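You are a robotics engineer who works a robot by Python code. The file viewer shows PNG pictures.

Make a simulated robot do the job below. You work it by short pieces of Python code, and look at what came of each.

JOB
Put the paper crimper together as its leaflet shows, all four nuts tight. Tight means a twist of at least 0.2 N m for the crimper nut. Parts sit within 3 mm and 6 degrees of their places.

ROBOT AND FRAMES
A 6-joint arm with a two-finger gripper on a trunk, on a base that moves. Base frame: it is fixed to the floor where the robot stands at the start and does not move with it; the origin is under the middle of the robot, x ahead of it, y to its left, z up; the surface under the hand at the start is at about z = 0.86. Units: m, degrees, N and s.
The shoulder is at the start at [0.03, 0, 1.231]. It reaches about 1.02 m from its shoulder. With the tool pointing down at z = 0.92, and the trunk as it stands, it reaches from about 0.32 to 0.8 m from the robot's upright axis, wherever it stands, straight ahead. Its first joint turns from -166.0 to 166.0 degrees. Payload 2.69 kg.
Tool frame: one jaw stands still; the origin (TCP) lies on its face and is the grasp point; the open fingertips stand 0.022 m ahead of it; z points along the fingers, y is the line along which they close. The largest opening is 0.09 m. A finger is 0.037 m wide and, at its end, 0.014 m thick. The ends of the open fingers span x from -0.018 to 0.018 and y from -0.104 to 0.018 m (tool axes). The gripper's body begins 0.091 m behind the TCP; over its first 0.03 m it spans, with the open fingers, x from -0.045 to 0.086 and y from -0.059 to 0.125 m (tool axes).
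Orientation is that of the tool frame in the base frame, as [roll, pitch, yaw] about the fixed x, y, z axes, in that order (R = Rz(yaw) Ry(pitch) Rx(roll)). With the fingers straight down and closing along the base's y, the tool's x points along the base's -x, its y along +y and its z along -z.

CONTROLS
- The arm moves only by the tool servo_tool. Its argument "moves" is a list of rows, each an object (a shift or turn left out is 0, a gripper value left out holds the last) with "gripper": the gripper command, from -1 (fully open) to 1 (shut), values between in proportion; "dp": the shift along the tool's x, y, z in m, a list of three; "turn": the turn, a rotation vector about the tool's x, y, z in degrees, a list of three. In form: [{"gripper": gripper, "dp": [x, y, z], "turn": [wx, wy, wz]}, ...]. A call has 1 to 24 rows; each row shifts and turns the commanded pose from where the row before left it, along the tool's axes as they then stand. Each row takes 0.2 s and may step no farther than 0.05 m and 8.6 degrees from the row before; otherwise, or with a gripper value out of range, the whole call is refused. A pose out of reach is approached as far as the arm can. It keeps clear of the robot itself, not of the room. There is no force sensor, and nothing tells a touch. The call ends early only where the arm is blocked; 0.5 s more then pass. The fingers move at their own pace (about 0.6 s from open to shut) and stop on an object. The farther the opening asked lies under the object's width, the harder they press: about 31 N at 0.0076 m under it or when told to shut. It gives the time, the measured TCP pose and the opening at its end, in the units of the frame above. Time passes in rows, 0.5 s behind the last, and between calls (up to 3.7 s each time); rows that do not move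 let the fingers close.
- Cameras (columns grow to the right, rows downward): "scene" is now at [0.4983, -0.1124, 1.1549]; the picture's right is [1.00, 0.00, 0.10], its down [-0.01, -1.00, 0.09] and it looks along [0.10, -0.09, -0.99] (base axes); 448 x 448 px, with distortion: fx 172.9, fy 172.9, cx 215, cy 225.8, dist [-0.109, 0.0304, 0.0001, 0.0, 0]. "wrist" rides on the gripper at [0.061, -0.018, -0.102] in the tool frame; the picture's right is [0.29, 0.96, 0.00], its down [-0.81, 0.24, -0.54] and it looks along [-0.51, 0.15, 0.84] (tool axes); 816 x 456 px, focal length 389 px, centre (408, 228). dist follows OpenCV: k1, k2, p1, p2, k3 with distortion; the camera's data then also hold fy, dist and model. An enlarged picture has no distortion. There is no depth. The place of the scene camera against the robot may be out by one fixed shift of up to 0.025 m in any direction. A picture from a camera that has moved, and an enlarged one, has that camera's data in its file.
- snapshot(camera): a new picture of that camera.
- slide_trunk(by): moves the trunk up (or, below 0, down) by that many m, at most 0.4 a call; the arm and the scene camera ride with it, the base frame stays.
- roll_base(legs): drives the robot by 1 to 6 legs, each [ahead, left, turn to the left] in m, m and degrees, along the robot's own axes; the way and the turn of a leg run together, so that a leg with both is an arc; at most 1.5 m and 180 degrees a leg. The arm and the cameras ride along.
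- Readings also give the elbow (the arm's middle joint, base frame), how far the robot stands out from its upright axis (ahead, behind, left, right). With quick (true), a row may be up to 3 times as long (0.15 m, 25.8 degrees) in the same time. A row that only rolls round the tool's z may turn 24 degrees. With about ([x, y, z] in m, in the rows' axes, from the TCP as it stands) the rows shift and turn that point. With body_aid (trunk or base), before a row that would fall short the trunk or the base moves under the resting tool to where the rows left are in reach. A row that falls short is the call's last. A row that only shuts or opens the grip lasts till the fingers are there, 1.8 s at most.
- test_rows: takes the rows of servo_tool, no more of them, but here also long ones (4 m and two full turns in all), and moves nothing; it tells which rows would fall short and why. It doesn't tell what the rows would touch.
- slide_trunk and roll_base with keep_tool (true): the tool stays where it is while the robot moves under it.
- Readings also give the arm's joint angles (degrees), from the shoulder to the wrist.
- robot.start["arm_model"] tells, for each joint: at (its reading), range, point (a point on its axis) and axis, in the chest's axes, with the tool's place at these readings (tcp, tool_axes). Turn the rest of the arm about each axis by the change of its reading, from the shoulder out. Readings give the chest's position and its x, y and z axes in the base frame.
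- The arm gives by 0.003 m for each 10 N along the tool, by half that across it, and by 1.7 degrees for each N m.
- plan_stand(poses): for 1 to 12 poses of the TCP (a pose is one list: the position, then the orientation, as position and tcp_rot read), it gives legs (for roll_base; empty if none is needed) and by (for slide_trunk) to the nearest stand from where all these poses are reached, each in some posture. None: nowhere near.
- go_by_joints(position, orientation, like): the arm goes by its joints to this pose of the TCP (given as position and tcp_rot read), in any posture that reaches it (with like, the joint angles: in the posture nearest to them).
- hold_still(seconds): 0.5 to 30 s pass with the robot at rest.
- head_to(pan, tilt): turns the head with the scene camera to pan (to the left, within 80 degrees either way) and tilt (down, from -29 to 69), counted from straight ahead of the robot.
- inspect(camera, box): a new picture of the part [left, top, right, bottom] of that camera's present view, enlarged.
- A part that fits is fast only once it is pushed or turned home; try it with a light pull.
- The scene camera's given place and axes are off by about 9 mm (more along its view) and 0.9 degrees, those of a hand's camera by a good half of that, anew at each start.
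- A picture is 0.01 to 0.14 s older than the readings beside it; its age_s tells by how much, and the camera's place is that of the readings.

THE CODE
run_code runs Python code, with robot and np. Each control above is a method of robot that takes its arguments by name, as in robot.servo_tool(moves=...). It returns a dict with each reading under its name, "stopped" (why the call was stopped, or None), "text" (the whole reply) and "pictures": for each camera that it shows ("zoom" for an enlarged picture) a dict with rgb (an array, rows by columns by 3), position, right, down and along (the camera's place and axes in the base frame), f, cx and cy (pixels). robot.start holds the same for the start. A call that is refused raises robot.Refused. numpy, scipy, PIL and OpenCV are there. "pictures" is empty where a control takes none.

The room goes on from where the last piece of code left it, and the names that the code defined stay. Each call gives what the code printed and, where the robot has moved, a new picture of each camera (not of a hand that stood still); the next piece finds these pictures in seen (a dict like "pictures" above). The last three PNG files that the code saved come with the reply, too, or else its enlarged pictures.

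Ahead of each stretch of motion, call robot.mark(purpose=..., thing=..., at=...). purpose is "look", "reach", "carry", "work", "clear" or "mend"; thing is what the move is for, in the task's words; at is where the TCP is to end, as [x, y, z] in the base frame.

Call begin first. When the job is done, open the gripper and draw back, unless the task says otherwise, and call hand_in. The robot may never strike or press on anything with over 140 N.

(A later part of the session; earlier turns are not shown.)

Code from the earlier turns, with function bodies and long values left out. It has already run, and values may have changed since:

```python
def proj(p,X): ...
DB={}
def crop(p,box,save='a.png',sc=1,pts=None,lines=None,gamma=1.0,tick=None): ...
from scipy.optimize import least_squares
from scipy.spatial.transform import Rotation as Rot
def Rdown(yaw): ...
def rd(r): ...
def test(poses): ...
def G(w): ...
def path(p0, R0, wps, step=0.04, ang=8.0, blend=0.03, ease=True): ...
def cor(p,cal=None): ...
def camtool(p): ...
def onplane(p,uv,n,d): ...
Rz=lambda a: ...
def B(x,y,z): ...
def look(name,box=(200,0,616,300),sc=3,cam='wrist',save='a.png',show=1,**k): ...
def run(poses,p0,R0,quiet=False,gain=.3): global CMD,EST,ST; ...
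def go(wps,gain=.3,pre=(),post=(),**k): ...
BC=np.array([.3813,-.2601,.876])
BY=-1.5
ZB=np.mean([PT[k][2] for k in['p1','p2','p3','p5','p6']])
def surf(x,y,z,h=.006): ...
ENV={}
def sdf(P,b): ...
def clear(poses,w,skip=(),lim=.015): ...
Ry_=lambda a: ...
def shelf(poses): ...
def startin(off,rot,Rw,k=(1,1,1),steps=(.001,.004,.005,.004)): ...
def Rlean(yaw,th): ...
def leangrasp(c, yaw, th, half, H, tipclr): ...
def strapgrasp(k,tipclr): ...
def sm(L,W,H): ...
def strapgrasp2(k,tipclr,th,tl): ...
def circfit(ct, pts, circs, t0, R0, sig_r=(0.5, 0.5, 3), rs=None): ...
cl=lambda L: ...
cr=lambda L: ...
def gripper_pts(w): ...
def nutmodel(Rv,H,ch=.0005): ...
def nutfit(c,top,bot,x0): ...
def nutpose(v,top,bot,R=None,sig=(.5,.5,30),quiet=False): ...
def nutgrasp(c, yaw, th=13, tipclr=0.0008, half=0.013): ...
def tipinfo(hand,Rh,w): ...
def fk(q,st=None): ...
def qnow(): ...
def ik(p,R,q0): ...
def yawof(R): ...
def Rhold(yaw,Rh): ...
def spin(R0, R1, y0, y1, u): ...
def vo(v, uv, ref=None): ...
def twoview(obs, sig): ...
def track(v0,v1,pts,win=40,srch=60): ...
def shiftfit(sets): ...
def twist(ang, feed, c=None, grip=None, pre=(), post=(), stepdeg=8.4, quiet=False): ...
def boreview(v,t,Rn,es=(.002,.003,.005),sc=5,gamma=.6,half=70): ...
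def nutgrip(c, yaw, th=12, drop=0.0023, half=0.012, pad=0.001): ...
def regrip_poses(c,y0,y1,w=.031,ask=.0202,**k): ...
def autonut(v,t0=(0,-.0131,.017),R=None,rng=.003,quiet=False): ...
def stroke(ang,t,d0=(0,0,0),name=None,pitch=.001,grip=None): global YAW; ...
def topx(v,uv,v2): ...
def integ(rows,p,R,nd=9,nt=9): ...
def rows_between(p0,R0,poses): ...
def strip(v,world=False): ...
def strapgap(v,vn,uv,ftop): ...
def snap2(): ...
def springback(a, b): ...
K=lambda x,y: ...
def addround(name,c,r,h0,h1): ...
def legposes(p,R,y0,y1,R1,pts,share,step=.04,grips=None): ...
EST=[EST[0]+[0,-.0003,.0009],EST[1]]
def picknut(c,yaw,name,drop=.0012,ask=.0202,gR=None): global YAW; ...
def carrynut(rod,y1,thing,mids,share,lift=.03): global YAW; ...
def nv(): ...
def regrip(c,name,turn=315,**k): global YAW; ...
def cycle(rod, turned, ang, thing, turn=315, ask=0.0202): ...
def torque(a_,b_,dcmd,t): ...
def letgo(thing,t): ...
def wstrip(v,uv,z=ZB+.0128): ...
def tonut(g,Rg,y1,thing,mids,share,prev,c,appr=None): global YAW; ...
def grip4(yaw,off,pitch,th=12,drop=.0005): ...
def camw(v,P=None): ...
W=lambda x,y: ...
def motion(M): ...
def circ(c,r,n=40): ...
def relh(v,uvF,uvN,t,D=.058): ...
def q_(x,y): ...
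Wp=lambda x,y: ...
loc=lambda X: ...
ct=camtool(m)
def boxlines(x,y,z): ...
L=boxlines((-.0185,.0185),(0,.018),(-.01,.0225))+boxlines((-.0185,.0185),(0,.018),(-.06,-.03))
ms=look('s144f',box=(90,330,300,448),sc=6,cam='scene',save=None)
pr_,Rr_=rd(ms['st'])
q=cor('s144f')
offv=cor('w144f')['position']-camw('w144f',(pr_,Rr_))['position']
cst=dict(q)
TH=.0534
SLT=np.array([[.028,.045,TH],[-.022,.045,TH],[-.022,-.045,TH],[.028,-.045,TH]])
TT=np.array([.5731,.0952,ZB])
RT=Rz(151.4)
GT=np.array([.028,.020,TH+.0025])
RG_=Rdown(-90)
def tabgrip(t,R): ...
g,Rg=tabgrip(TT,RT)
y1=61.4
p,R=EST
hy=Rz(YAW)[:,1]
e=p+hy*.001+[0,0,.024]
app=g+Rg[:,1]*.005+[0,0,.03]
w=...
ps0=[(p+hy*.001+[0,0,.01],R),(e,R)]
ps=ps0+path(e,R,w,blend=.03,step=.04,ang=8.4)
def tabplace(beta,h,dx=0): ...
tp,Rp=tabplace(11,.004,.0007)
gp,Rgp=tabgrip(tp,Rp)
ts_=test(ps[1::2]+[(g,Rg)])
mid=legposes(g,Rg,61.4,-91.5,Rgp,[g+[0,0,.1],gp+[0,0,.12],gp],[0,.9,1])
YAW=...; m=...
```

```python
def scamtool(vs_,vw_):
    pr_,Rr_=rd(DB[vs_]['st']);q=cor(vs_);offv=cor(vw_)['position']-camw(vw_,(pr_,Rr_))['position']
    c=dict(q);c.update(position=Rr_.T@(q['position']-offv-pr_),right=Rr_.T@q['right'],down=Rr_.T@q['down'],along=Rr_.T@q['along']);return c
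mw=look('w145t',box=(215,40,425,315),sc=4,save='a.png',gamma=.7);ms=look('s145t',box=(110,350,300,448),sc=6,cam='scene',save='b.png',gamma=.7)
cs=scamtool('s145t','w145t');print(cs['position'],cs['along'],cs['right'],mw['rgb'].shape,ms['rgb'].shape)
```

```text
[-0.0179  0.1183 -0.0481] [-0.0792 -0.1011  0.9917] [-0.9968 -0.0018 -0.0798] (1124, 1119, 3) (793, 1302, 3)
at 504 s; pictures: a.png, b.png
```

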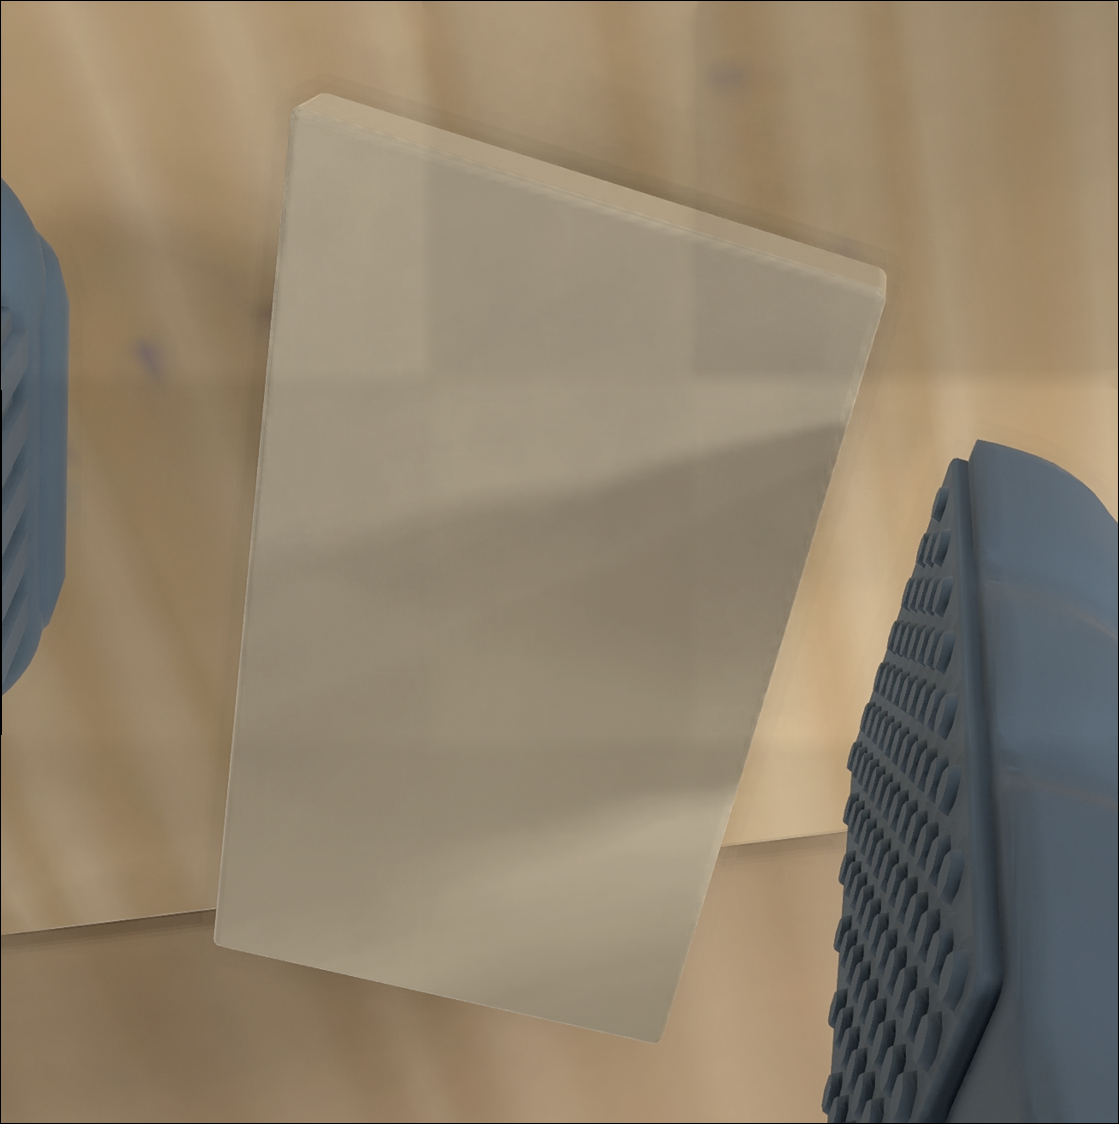

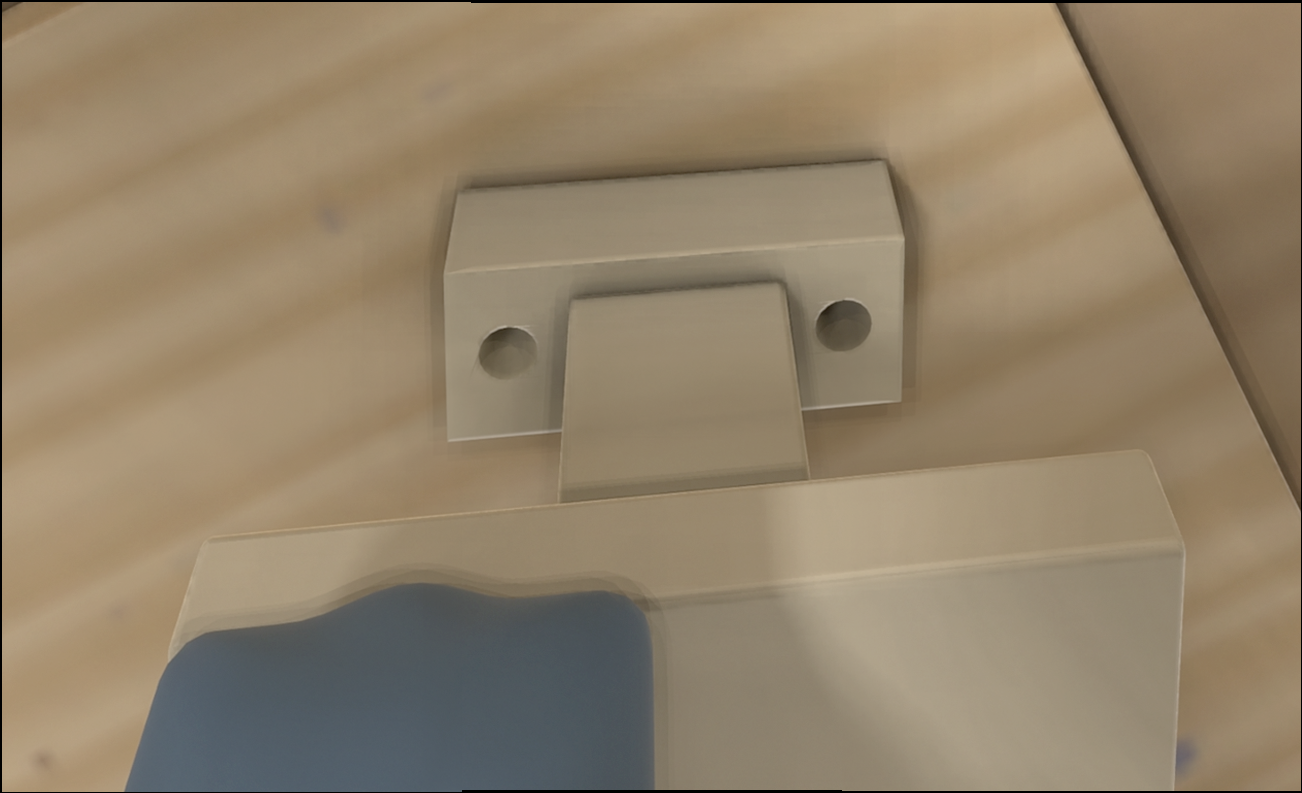

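```python
ct=camtool(mw)
def tabpts(d):
    H,ts,xo,fh,fw,fl,hy_=d;b=.0004;xa,xb=xo-.025+b,xo+.025-b;L=.045-b
    Wm=[[xa,-L,H-b],[xb,-L,H-b],[xa,L,H-b],[xb,L,H-b],[xa,L,H-ts+b],[xb,L,H-ts+b]]
    Sm=[[xb,L,H-ts+b],[xb,-L,H-ts+b],[xb,-L,H-b],[fw,fl,0],[fw,-fl,0],[fw,fl,fh],[fw,-fl,fh],[-fw,fl,fh],[-fw,-fl,fh],[0,hy_,fh],[0,-hy_,fh]]
    return np.array(Wm),np.array(Sm)
Wu=np.array([(216,946),(659,1044),(294,110),(885,296),(323,93),(886,269)],float)
Su=np.array([(207,539),(1144,449),(1184,549),(459,190),(886,159),(444,273),(904,237),(448,441),(901,402),(508,352.5),(843.5,325)],float)
R0=EST[1].T@RT;t0=EST[1].T@(TT-EST[0]);d0=np.array([.0534,.008,.003,.0115,.012,.03,.022])
def r_(x):
    R_=R0@Rot.from_rotvec(x[3:6]).as_matrix();Wm,Sm=tabpts(d0+x[6:13])
    return np.r_[((proj(ct,Wm@R_.T+t0+x[:3])-Wu)/1.5).ravel(),((proj(cs,Sm@R_.T+t0+x[:3]+x[13:16])-Su)/1.5).ravel(),x[3:5]/np.radians(.5),x[13:16]/.001,x[6:13]/.002]
s=least_squares(r_,np.zeros(16),x_scale=.001,loss='soft_l1',f_scale=2);x=s.x
print(np.round(x[:3]*1e3,2),np.round(np.degrees(x[3:6]),2),'dims',np.round((d0+x[6:13])*1e3,2),'scene shift',np.round(x[13:]*1e3,2));print(np.round(s.fun[:34]*1.5,1))
tT=t0+x[:3];RTt=R0@Rot.from_rotvec(x[3:6]).as_matrix();print(EST[0]+EST[1]@tT,Rot.from_matrix(EST[1]@RTt).as_euler('xyz',degrees=True))
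print('hole dia',58/335.5*2*(d0+x[6:13])[6])
```

```text
[-1.62 -1.04 -1.93] [-0.07  0.39 -0.31] dims [53.53  8.27  2.28 10.86 12.08 29.87 21.95] scene shift [ 0.14 -0.32  0.18]
[ 0.  -0.3 -0.   0.9  0.  -0.3 -0.2 -2.2  0.5  0.6 -0.4  1.2  0.4 -0.3  0.5  0.1  0.2  0.1 -0.6 -0.1 -1.2  0.3 -0.1 -0.2  0.3  0.1 -0.3  0.9 -0.3
 -0.9  0.2  0.3  0.2 -0.3]
[0.5748 0.0961 0.8725] [ -0.0682   0.3948 151.0918]
hole dia 0.007587768003603222
at 504 s; pictures: none, as the robot has not moved
```

```python
TW=EST[0]+EST[1]@tT;RW=Rz(151.2)
g=TW+RW@[.0273,.020,.0535+.0025];Rg=RW@RG_;hy=Rg[:,1];p,R=EST
robot.mark(purpose='reach',thing='feed table',at=g.tolist())
run([(g+hy*.004+[0,0,.015],Rg,G(.060)),(g+hy*.003+[0,0,.001],Rg),(g+hy*.0005,Rg),(g+hy*.0005,Rg),(g+hy*.0005,Rg,G(.043))],p,R,gain=0);YAW=61.2
v=nv();mw=look(v,box=(190,40,450,335),sc=4,save='a.png',gamma=.7);ms=look('s'+v[1:],box=(110,350,320,448),sc=6,cam='scene',save='b.png',gamma=.7);print(v)
```

```text
t 505.5 p [0.54   0.0915 0.9282] rot [179.9, 0.1, -119.1] open 0.0493 J [-10.1, 34.1, 0.0, 109.3, 0.4, 36.5, -51.2]
  err mm [-0.8 -0.5 -0.3] deg [ 0.14  0.04 -0.3 ]
w146
at 506 s; pictures: scene, wrist, a.png, b.png
```

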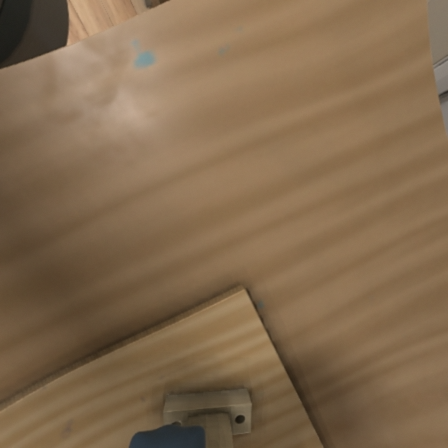

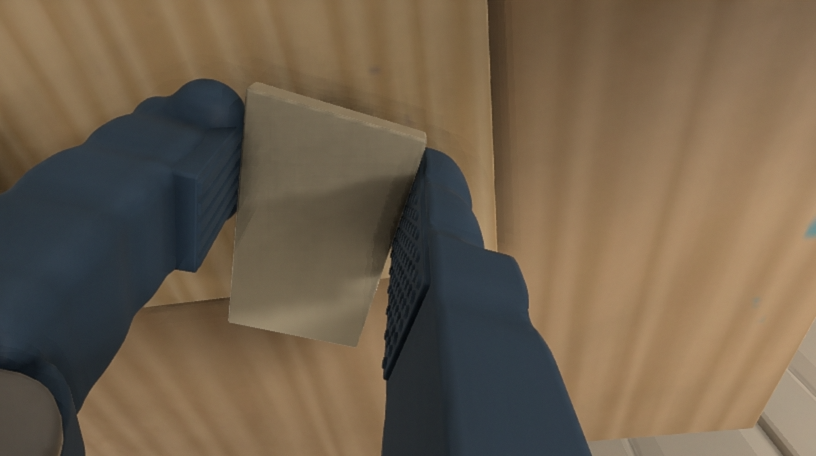

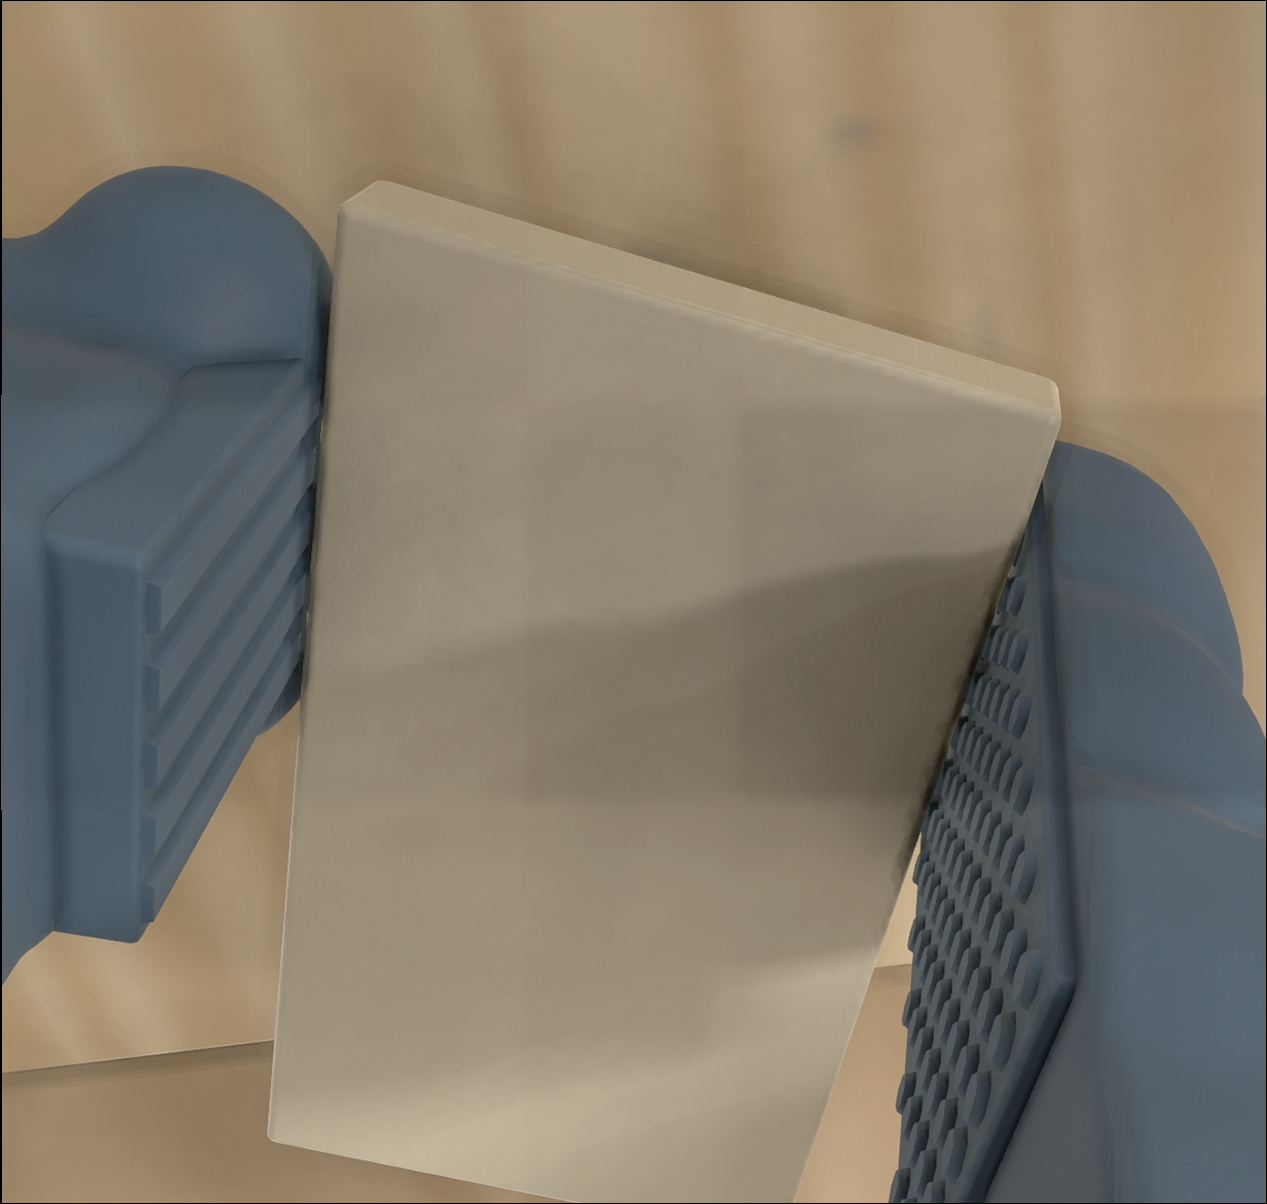

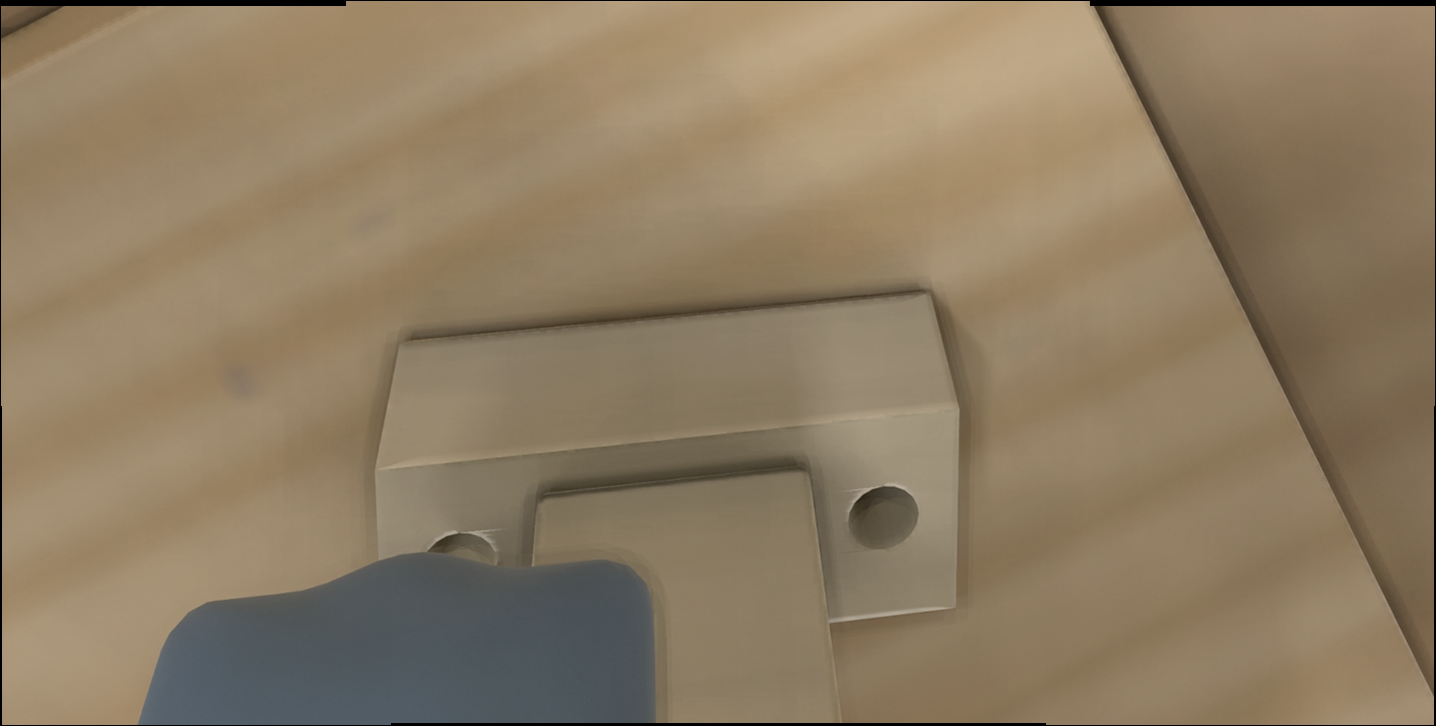

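```python
DT=np.array([.0535,.0082,.0028,.011,.012,.030,.022])
def tabfit(vw,wi,wu,vs_=None,si=(),su=(),t0=None,R0=None):
    ct=camtool(DB[vw]);Wm,Sm=tabpts(DT);cs=scamtool(vs_,vw) if vs_ else None
    R0=RG_.T if R0 is None else R0;t0=-RG_.T@GT if t0 is None else t0
    def r(x):
        R_=R0@Rot.from_rotvec(x[3:6]).as_matrix();o=[((proj(ct,Wm[list(wi)]@R_.T+t0+x[:3])-np.array(wu,float))/1.5).ravel()]
        if cs: o.append(((proj(cs,Sm[list(si)]@R_.T+t0+x[:3]+x[6:9])-np.array(su,float))/1.5).ravel())
        return np.concatenate(o+[x[6:9]/.0005,x[3:6]/np.radians(2)])
    s=least_squares(r,np.zeros(9),x_scale=.001,loss='soft_l1',f_scale=2);x=s.x
    print('t',np.round((t0+x[:3])*1e3,2),'rot',np.round(np.degrees(x[3:6]),2),'sh',np.round(x[6:]*1e3,2),np.round(s.fun*1.5,1))
    return t0+x[:3],R0@Rot.from_rotvec(x[3:6]).as_matrix()
hT,RhT=tabfit('w146',(0,2,3,4,5),[(269,1140),(341,208),(1059,421),(378,180),(1057,383)],'s146',(3,4,5,6,8,10),[(400,343),(930,290),(375,470),(959,406),(956,608),(883.5,517)])
ENV.pop('feedtable',None)
TPTS=np.r_[surf((-.022,.028),(-.045,.045),(.0453,.0535)),surf((-.012,.012),(-.03,.03),(0,.011))]
def tcpT(beta,h,dx=0,dy=0,yaw=0):
    Rt=Rz(BY+yaw)@Ry_(-beta);t_=B(-.0555+dx,dy,h);R_=Rt@RhT.T;return t_-R_@hT,R_
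def objclear(ps,P,skip=(),lim=.02):
    out={}
    for i,q in enumerate(ps):
        Pw=P@q[1].T+q[0]
        for k,b_ in ENV.items():
            if k in skip: continue
            d=sdf(Pw,b_).min()
            if d<lim and d<out.get(k,(9,))[0]: out[k]=(d,i)
    return '; '.join('%s %.1f@%d'%(k,v_[0]*1e3,v_[1]) for k,v_ in sorted(out.items(),key=lambda kv:kv[1][0]))
ga,Ra=tcpT(11,.05,-.008);p,R=EST
wT=[(p+[0,0,.05],R)]+legposes(p,R,YAW,-91.5,Ra,[np.array([.44,-.04,1.06]),np.array([.345,-.165,1.085]),ga+[-.012,.004,.06],ga],[.42,.85,1,1])
ps=path(p,R,wT,blend=.035,step=.04,ang=8.4)
print(len(ps),clear(ps,.05,skip=('bench','board'),lim=.025),'|',objclear(ps,TPTS@RhT.T+hT,skip=('bench','board')),shelf(ps),test(ps[1::2]+[ps[-1]]),ga)
```

```text
t [-20.51 -27.47  55.89] rot [0.45 0.56 0.02] sh [0.51 0.47 1.75] [-0.1 -0.9 -0.  -0.4  1.2 -1.5  0.2  1.4 -1.   0.7 -0.9  0.7 -0.1  1.2 -0.  -0.2  1.   0.2  0.1 -0.6  0.4 -0.6  1.5  1.4  5.3  0.3  0.4  0. ]
23 roll2-fixed 8.9@22; nutLNb-fixed 21.2@22; nutLNc-fixed 21.2@22 | nutLFc 13.3@13; nutLFb 13.3@13; nutLFa 14.0@14; nutLNb 15.2@18; nutLNa 15.2@18; nutLNc 15.5@15 shelf 172@2 every row is in reach [ 0.3341 -0.2379  0.9861]
at 506 s; pictures: scene, wrist
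```

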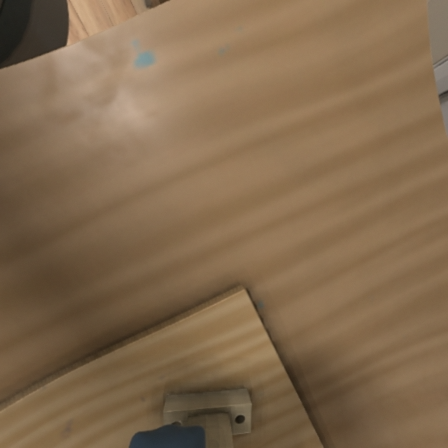

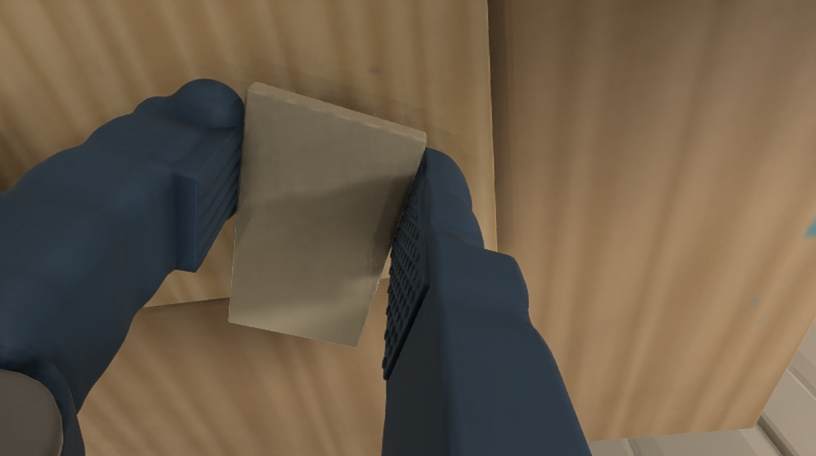

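```python
robot.mark(purpose='carry',thing='feed table',at=tcpT(11,.004,.0007)[0].tolist())
go(wT,blend=.035,step=.04,ang=8.4);YAW=-91.5
v=nv();mw=look(v,box=(150,0,560,360),sc=3,save='a.png',gamma=.8);ms=look('s'+v[1:],box=(60,230,380,448),sc=4,cam='scene',save='b.png',gamma=.8);print(v)
```

```text
t 511.2 p [ 0.3345 -0.2382  0.984 ] rot [168.6, 0.4, 88.5] open 0.0493 J [42.6, 11.7, 0.0, 137.6, 19.2, 22.8, 31.6]
  err mm [ 0.4 -0.3 -2.1] deg [0.04 0.16 0.1 ]
w147
at 511 s; pictures: scene, wrist, a.png, b.png
```

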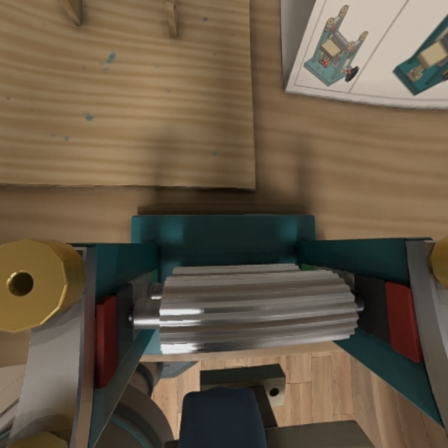

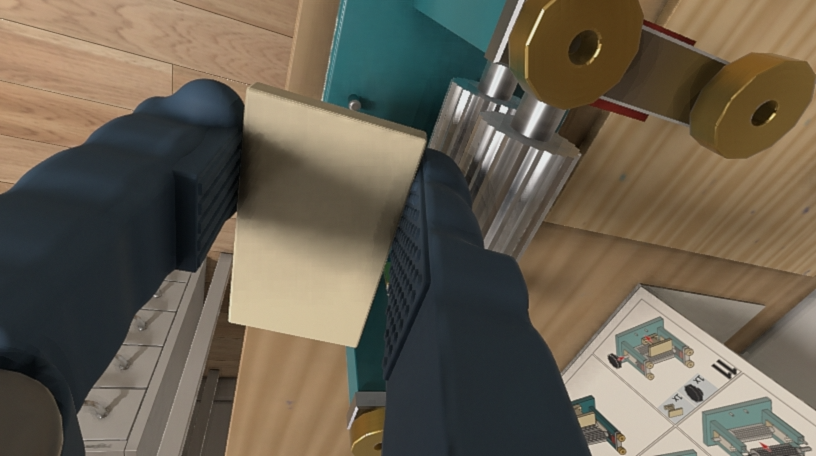

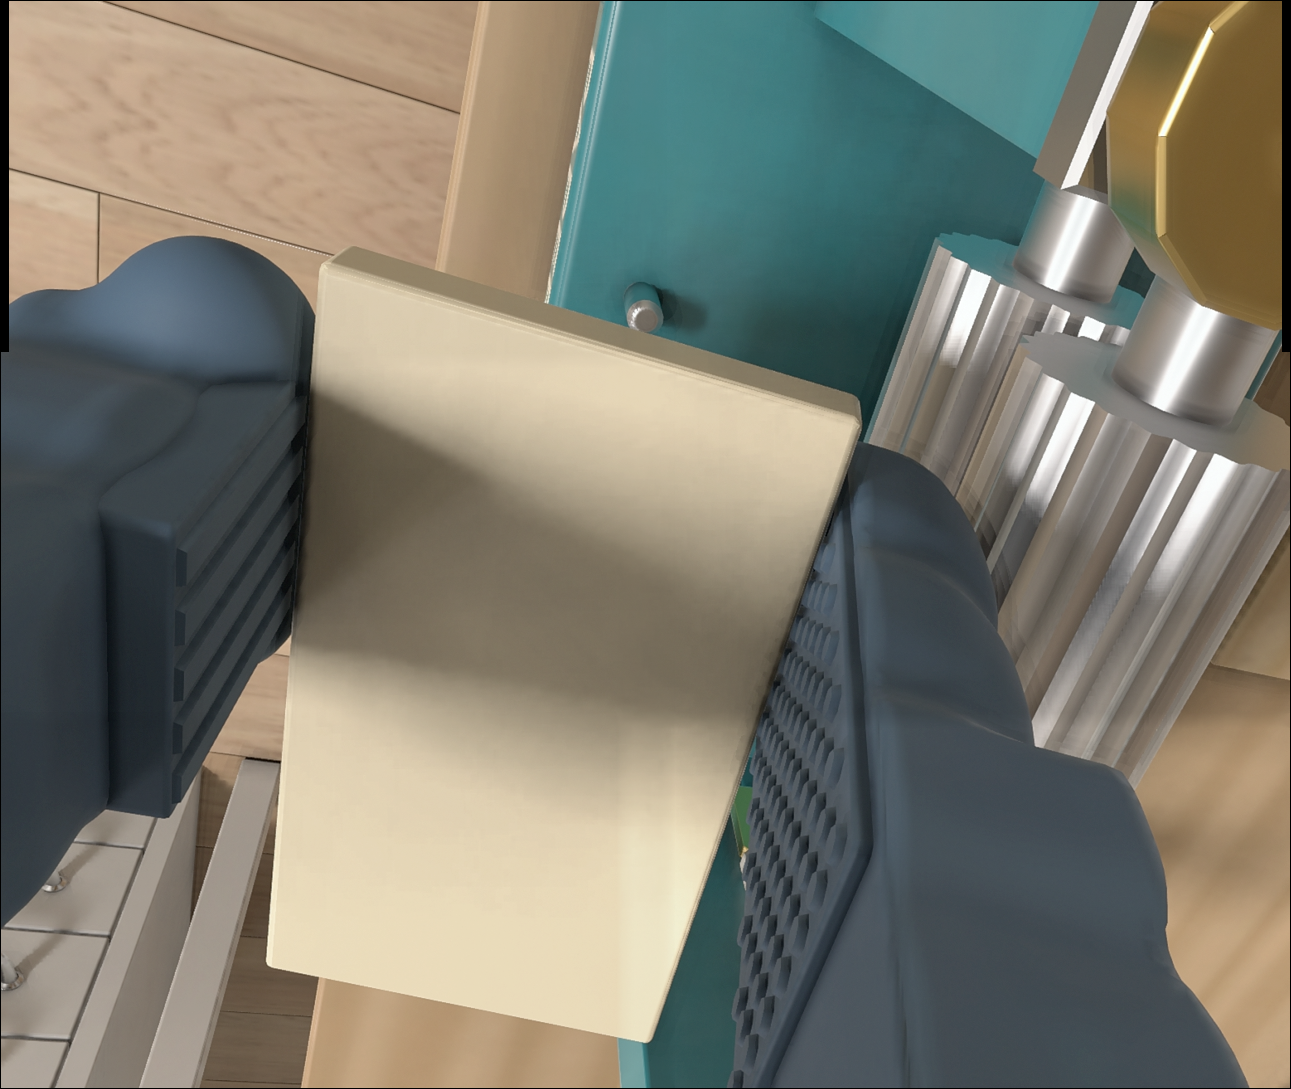

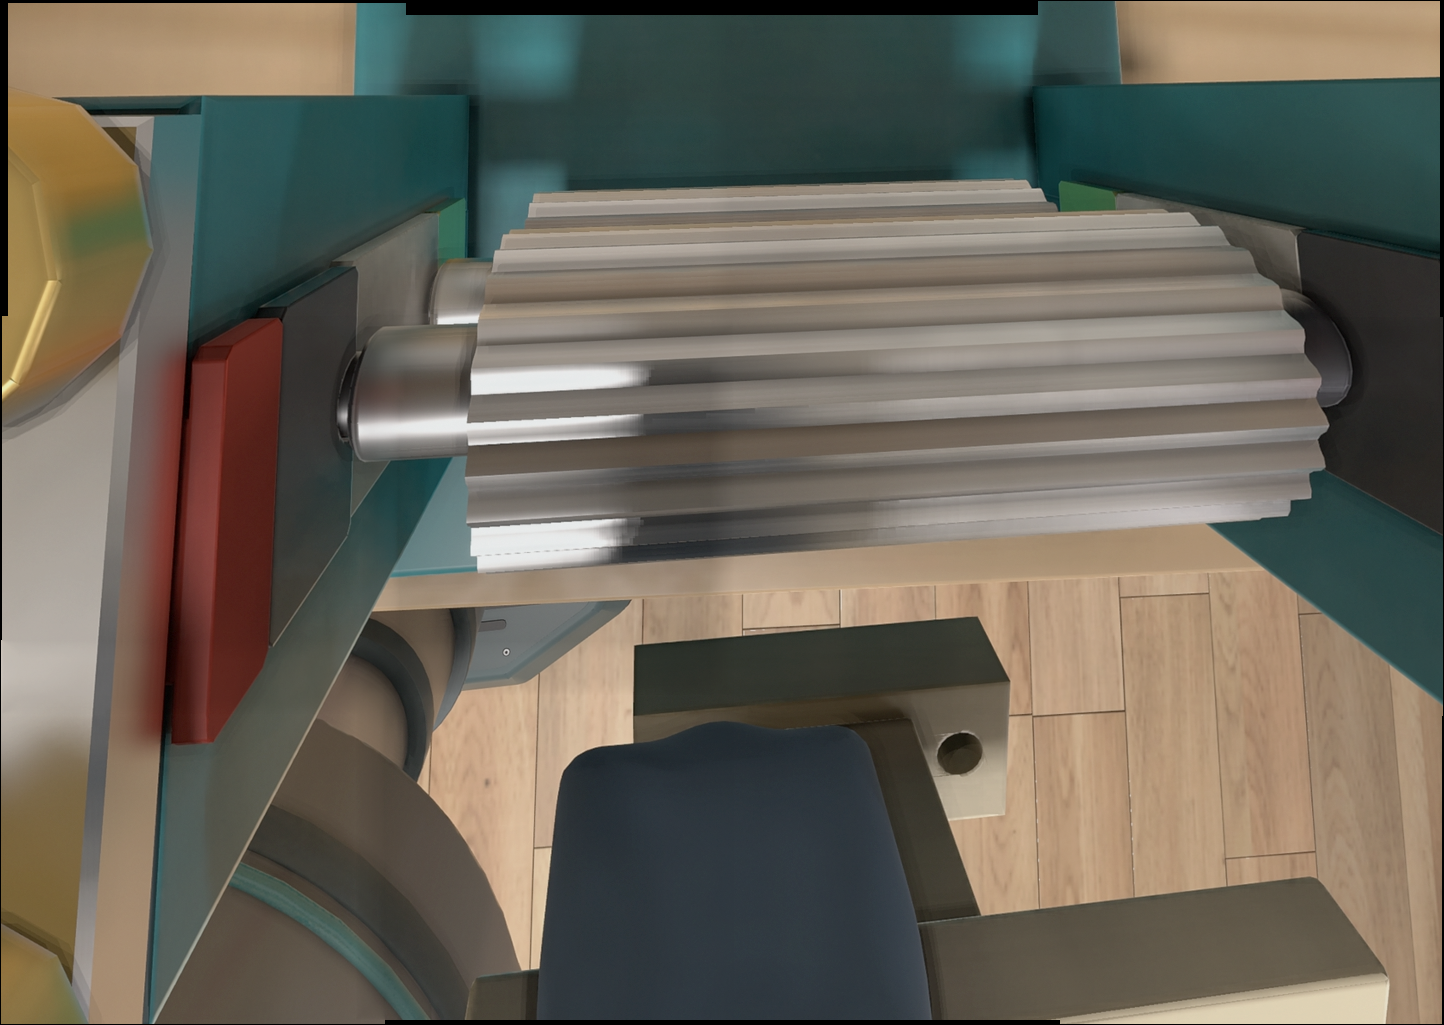

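```python
hT2,RhT2=tabfit('w147',(0,1,2,3,4,5),[(267,965),(651,1043),(320,267),(860,426),(349,246),(858,397)],'s147',(1,2,3,4,6,8,10),[(1315,877),(1389,978),(635,646),(978,617),(1009,682),(1005,815),(960,752)],t0=hT,R0=RhT)
hT3,RhT3=tabfit('w147',(0,1,2,3,4,5),[(267,965),(651,1043),(320,267),(860,426),(349,246),(858,397)],t0=hT,R0=RhT)
mp=look('w147p',box=(290,30,420,125),sc=6,save=None);mn=look('w147n',box=(490,0,816,170),sc=4,save='b.png',gamma=.8)
print(mp['rgb'].shape);crop('w147p',[0,0,mp['rgb'].shape[1],mp['rgb'].shape[0]],'a.png',2,gamma=.8)
```

```text
t [-20.39 -26.58  55.73] rot [ 0.01 -0.95  0.24] sh [0.99 0.38 0.62] [ 2.4 -0.7 -1.5  1.2 -0.  -1.7 -0.1 -0.8  0.3  0.1 -0.1  1.6  0.3  0.2 -0.9 -0.8 -1.4  0.9  0.3 -0.6  2.6  0.3  0.5 -0.7  0.5  2.1  3.   1.1  1.8
  0.  -0.7  0.2]
t [-20.38 -27.11  55.7 ] rot [ 0.03 -0.33  0.15] sh [0. 0. 0.] [ 1.4  0.5 -1.6 -0.3  0.  -0.9  0.6 -0.9 -0.5  0.6 -0.1  1.2  0.   0.   0.   0.  -0.2  0.1]
(741, 816, 3)
at 511 s; pictures: b.png, a.png
```

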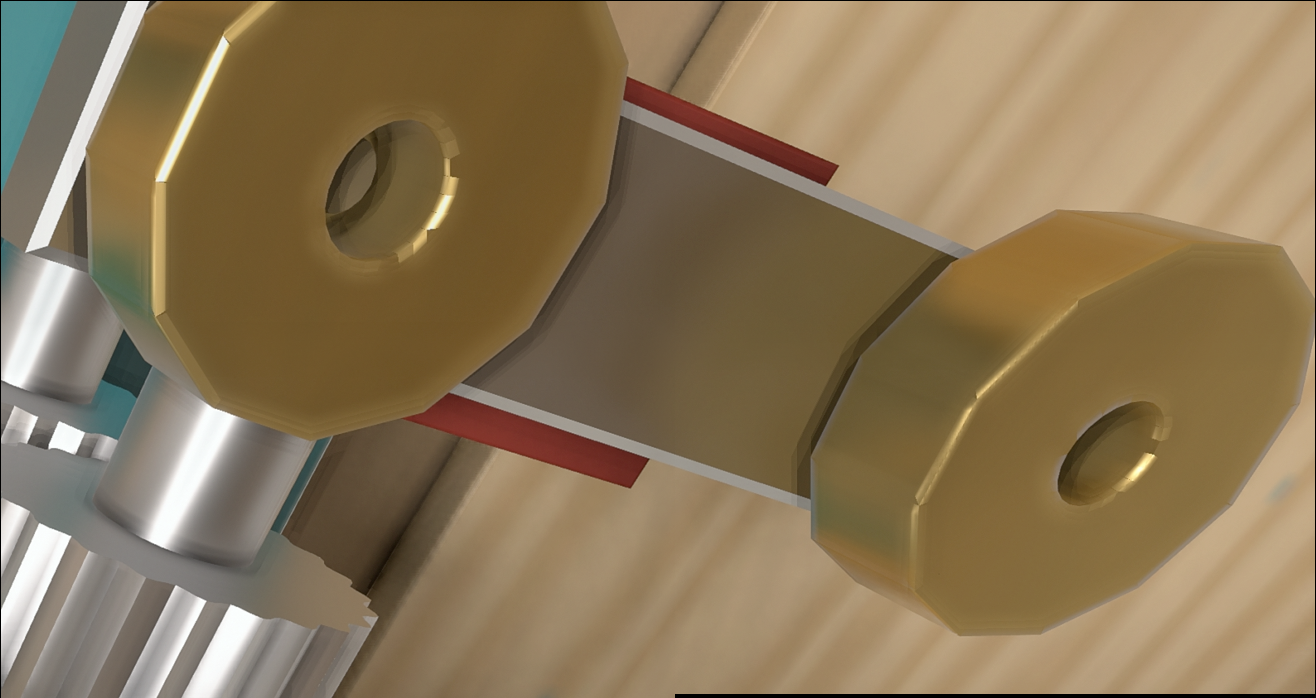

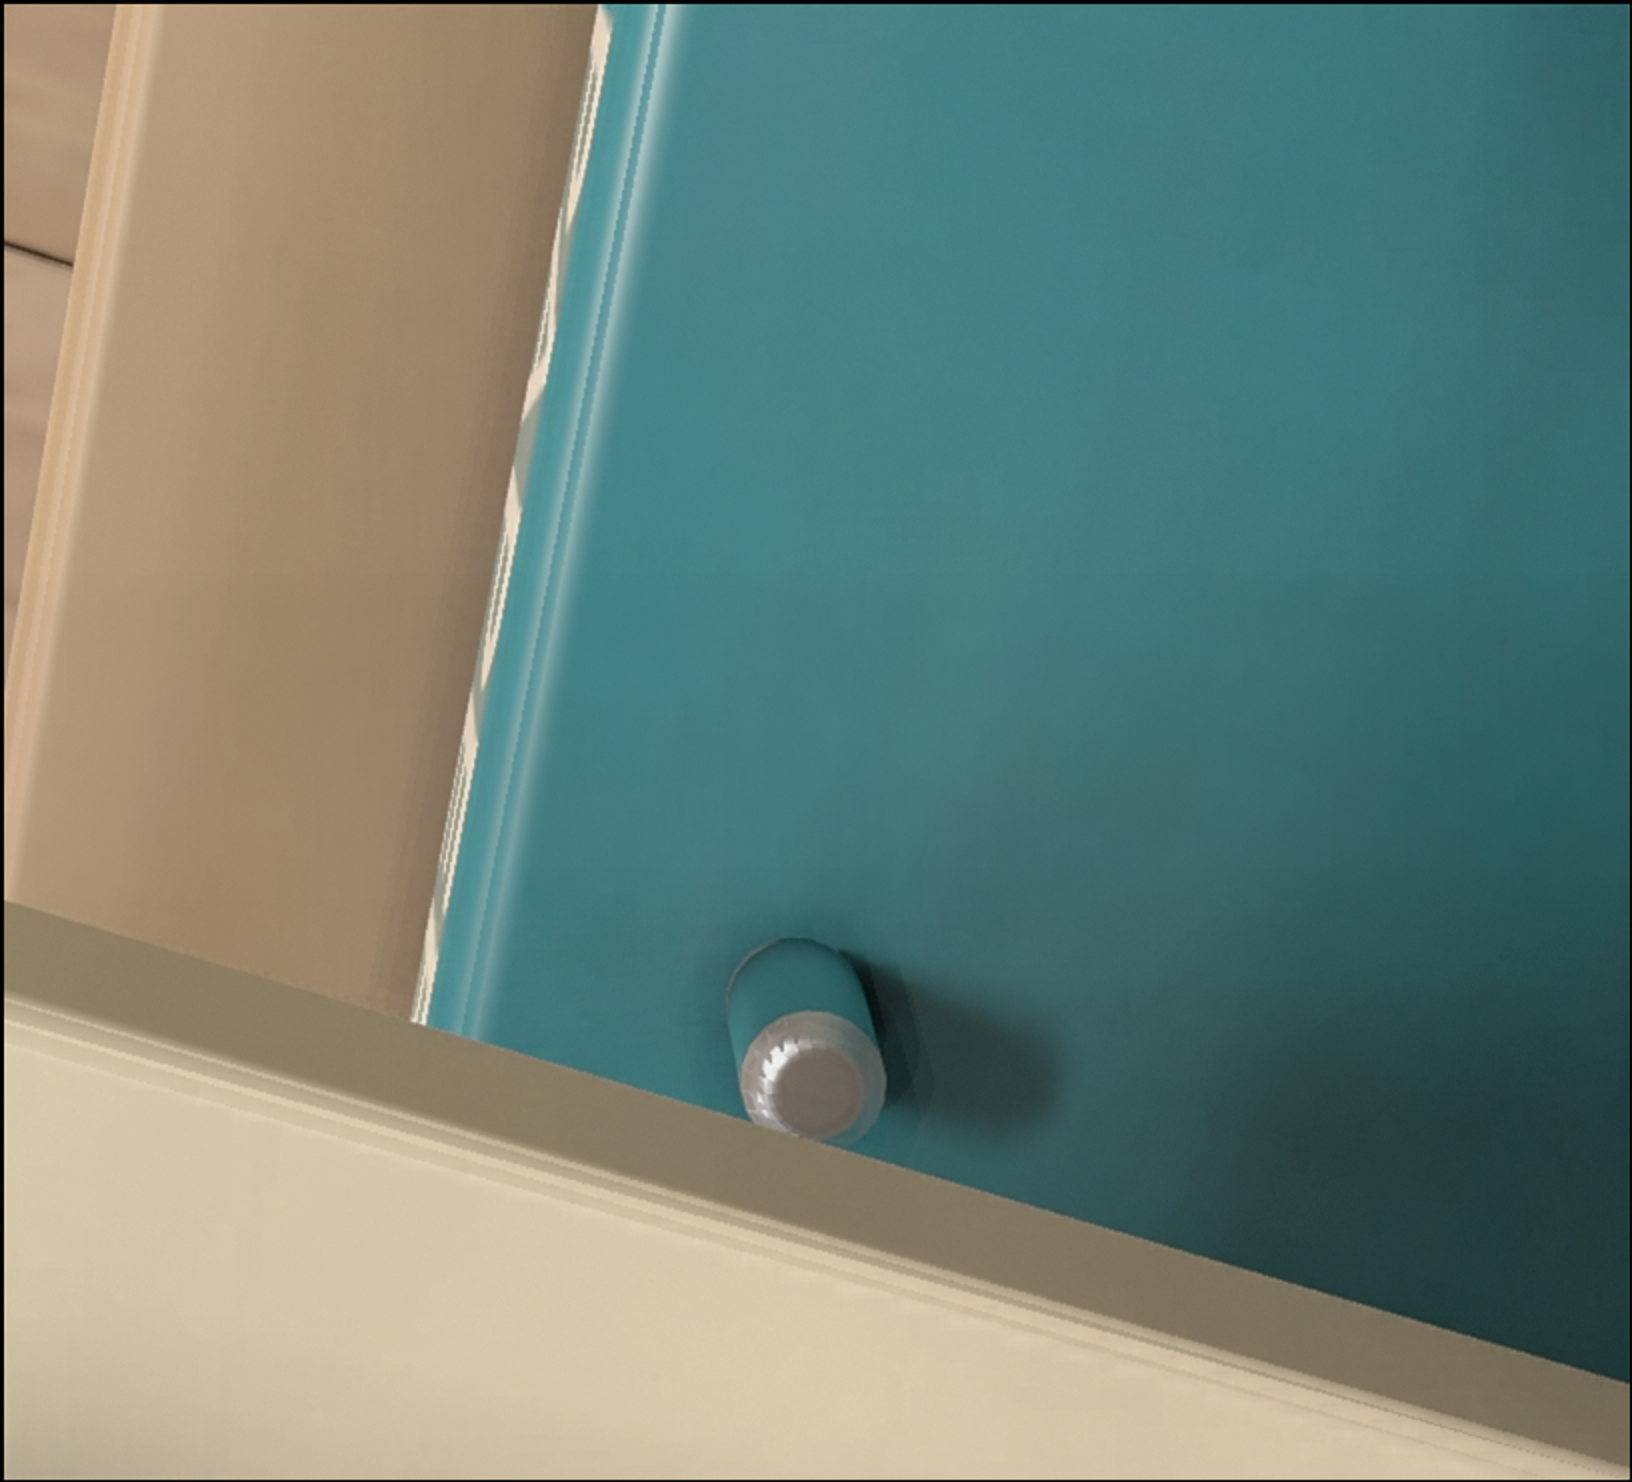

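```python
cp=camw('w147p');cnn=camw('w147n');cw=camw('w147')
def r_(x):
    Rc=Rot.from_rotvec(x[3:6]).as_matrix()@Rz(BY);T=lambda P:BC+x[:3]+Rc@np.array(P)
    o=list((proj(cnn,T([-.029,.08,.1262+x[8]]))[0]-(386,190))/3)+list((proj(cnn,T([.029,.08,.1262+x[8]]))[0]-(1112,454))/3)
    o+=list((proj(cp,T([-.055+x[6],.022,0]))[0]-(398.5,501.5))/2)+list((proj(cp,T([-.055+x[6],.022,.011+x[7]]))[0]-(409.5,544.5))/1)
    for uv in ((333,5),(235,517)):
        P=onplane(cp,uv,Rc[:,2],Rc[:,2]@T([0,0,-.0003]));o.append(((Rc.T@(P-BC-x[:3]))[0]+.0697)/.0003)
    return np.r_[o,x[3:5]/np.radians(.25),x[5]/np.radians(.5),x[6]/.002,x[7]/.002,x[8]/.0007]
s=least_squares(r_,np.zeros(9),x_scale=.001);x=s.x;print(np.round(x[:3]*1e3,2),np.round(np.degrees(x[3:6]),2),np.round(x[6:]*1e3,2),np.round(s.fun,1))
Rc=Rot.from_rotvec(x[3:6]).as_matrix()@Rz(BY);Oc=BC+x[:3];PX=-.055+x[6];PH=.011+x[7]
for nm,(h_,R_) in dict(pick=(hT,RhT),both=(hT2,RhT2),wrist=(hT3,RhT3)).items():
    o_=Rc.T@(EST[0]+EST[1]@h_-Oc);print(nm,'foot centre in crimper',np.round(o_*1e3,2),'rel pegs',np.round((o_-[PX,0,0])*1e3,2),np.round(Rot.from_matrix(Rc.T@EST[1]@R_).as_euler('xyz',degrees=True),2))
```

```text
[ 1.94 -1.75  1.17] [-0.25 -0.34 -0.09] [-1.25  0.61 -0.27] [ 0.4  0.8 -0.2 -0.6  0.7 -0.3 -0.3  0.   0.5  0.3 -1.  -1.4 -0.2 -0.6  0.3 -0.4]
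pick foot centre in crimper [-65.12   1.31  48.61] rel pegs [-8.87  1.31 48.61] [  0.26 -10.61   0.07]
both foot centre in crimper [-64.27   1.44  48.94] rel pegs [-8.03  1.44 48.94] [  0.23 -11.56   0.31]
wrist foot centre in crimper [-64.81   1.45  48.86] rel pegs [-8.56  1.45 48.86] [  0.27 -10.94   0.23]
at 511 s; pictures: none, as the robot has not moved
```

```python
p,R=EST;pA=p.copy()
dv=lambda dx,h:pA+Rc@np.array([dx+.0086,-.00145,h-.0489])
run([(dv(-.0045,.032),R),(dv(-.001,.018),R),(dv(0,.013),R),(dv(.0001,.0095),R),(dv(.0004,.0065),R)],p,R,gain=0)
v=nv();mw=look(v,box=(150,0,560,360),sc=3,save='a.png',gamma=.8);mn=look(v+'n',box=(400,0,816,250),sc=3,save='b.png',gamma=.8);print(v)
```

```text
t 512.5 p [ 0.3436 -0.2398  0.9418] rot [168.5, 0.4, 88.5] open 0.0493 J [41.9, 18.4, 0.0, 137.8, 26.8, 16.3, 24.3]
  err mm [ 0.2  0.1 -1.3] deg [0.03 0.01 0.07]
w148
at 513 s; pictures: scene, wrist, a.png, b.png
```

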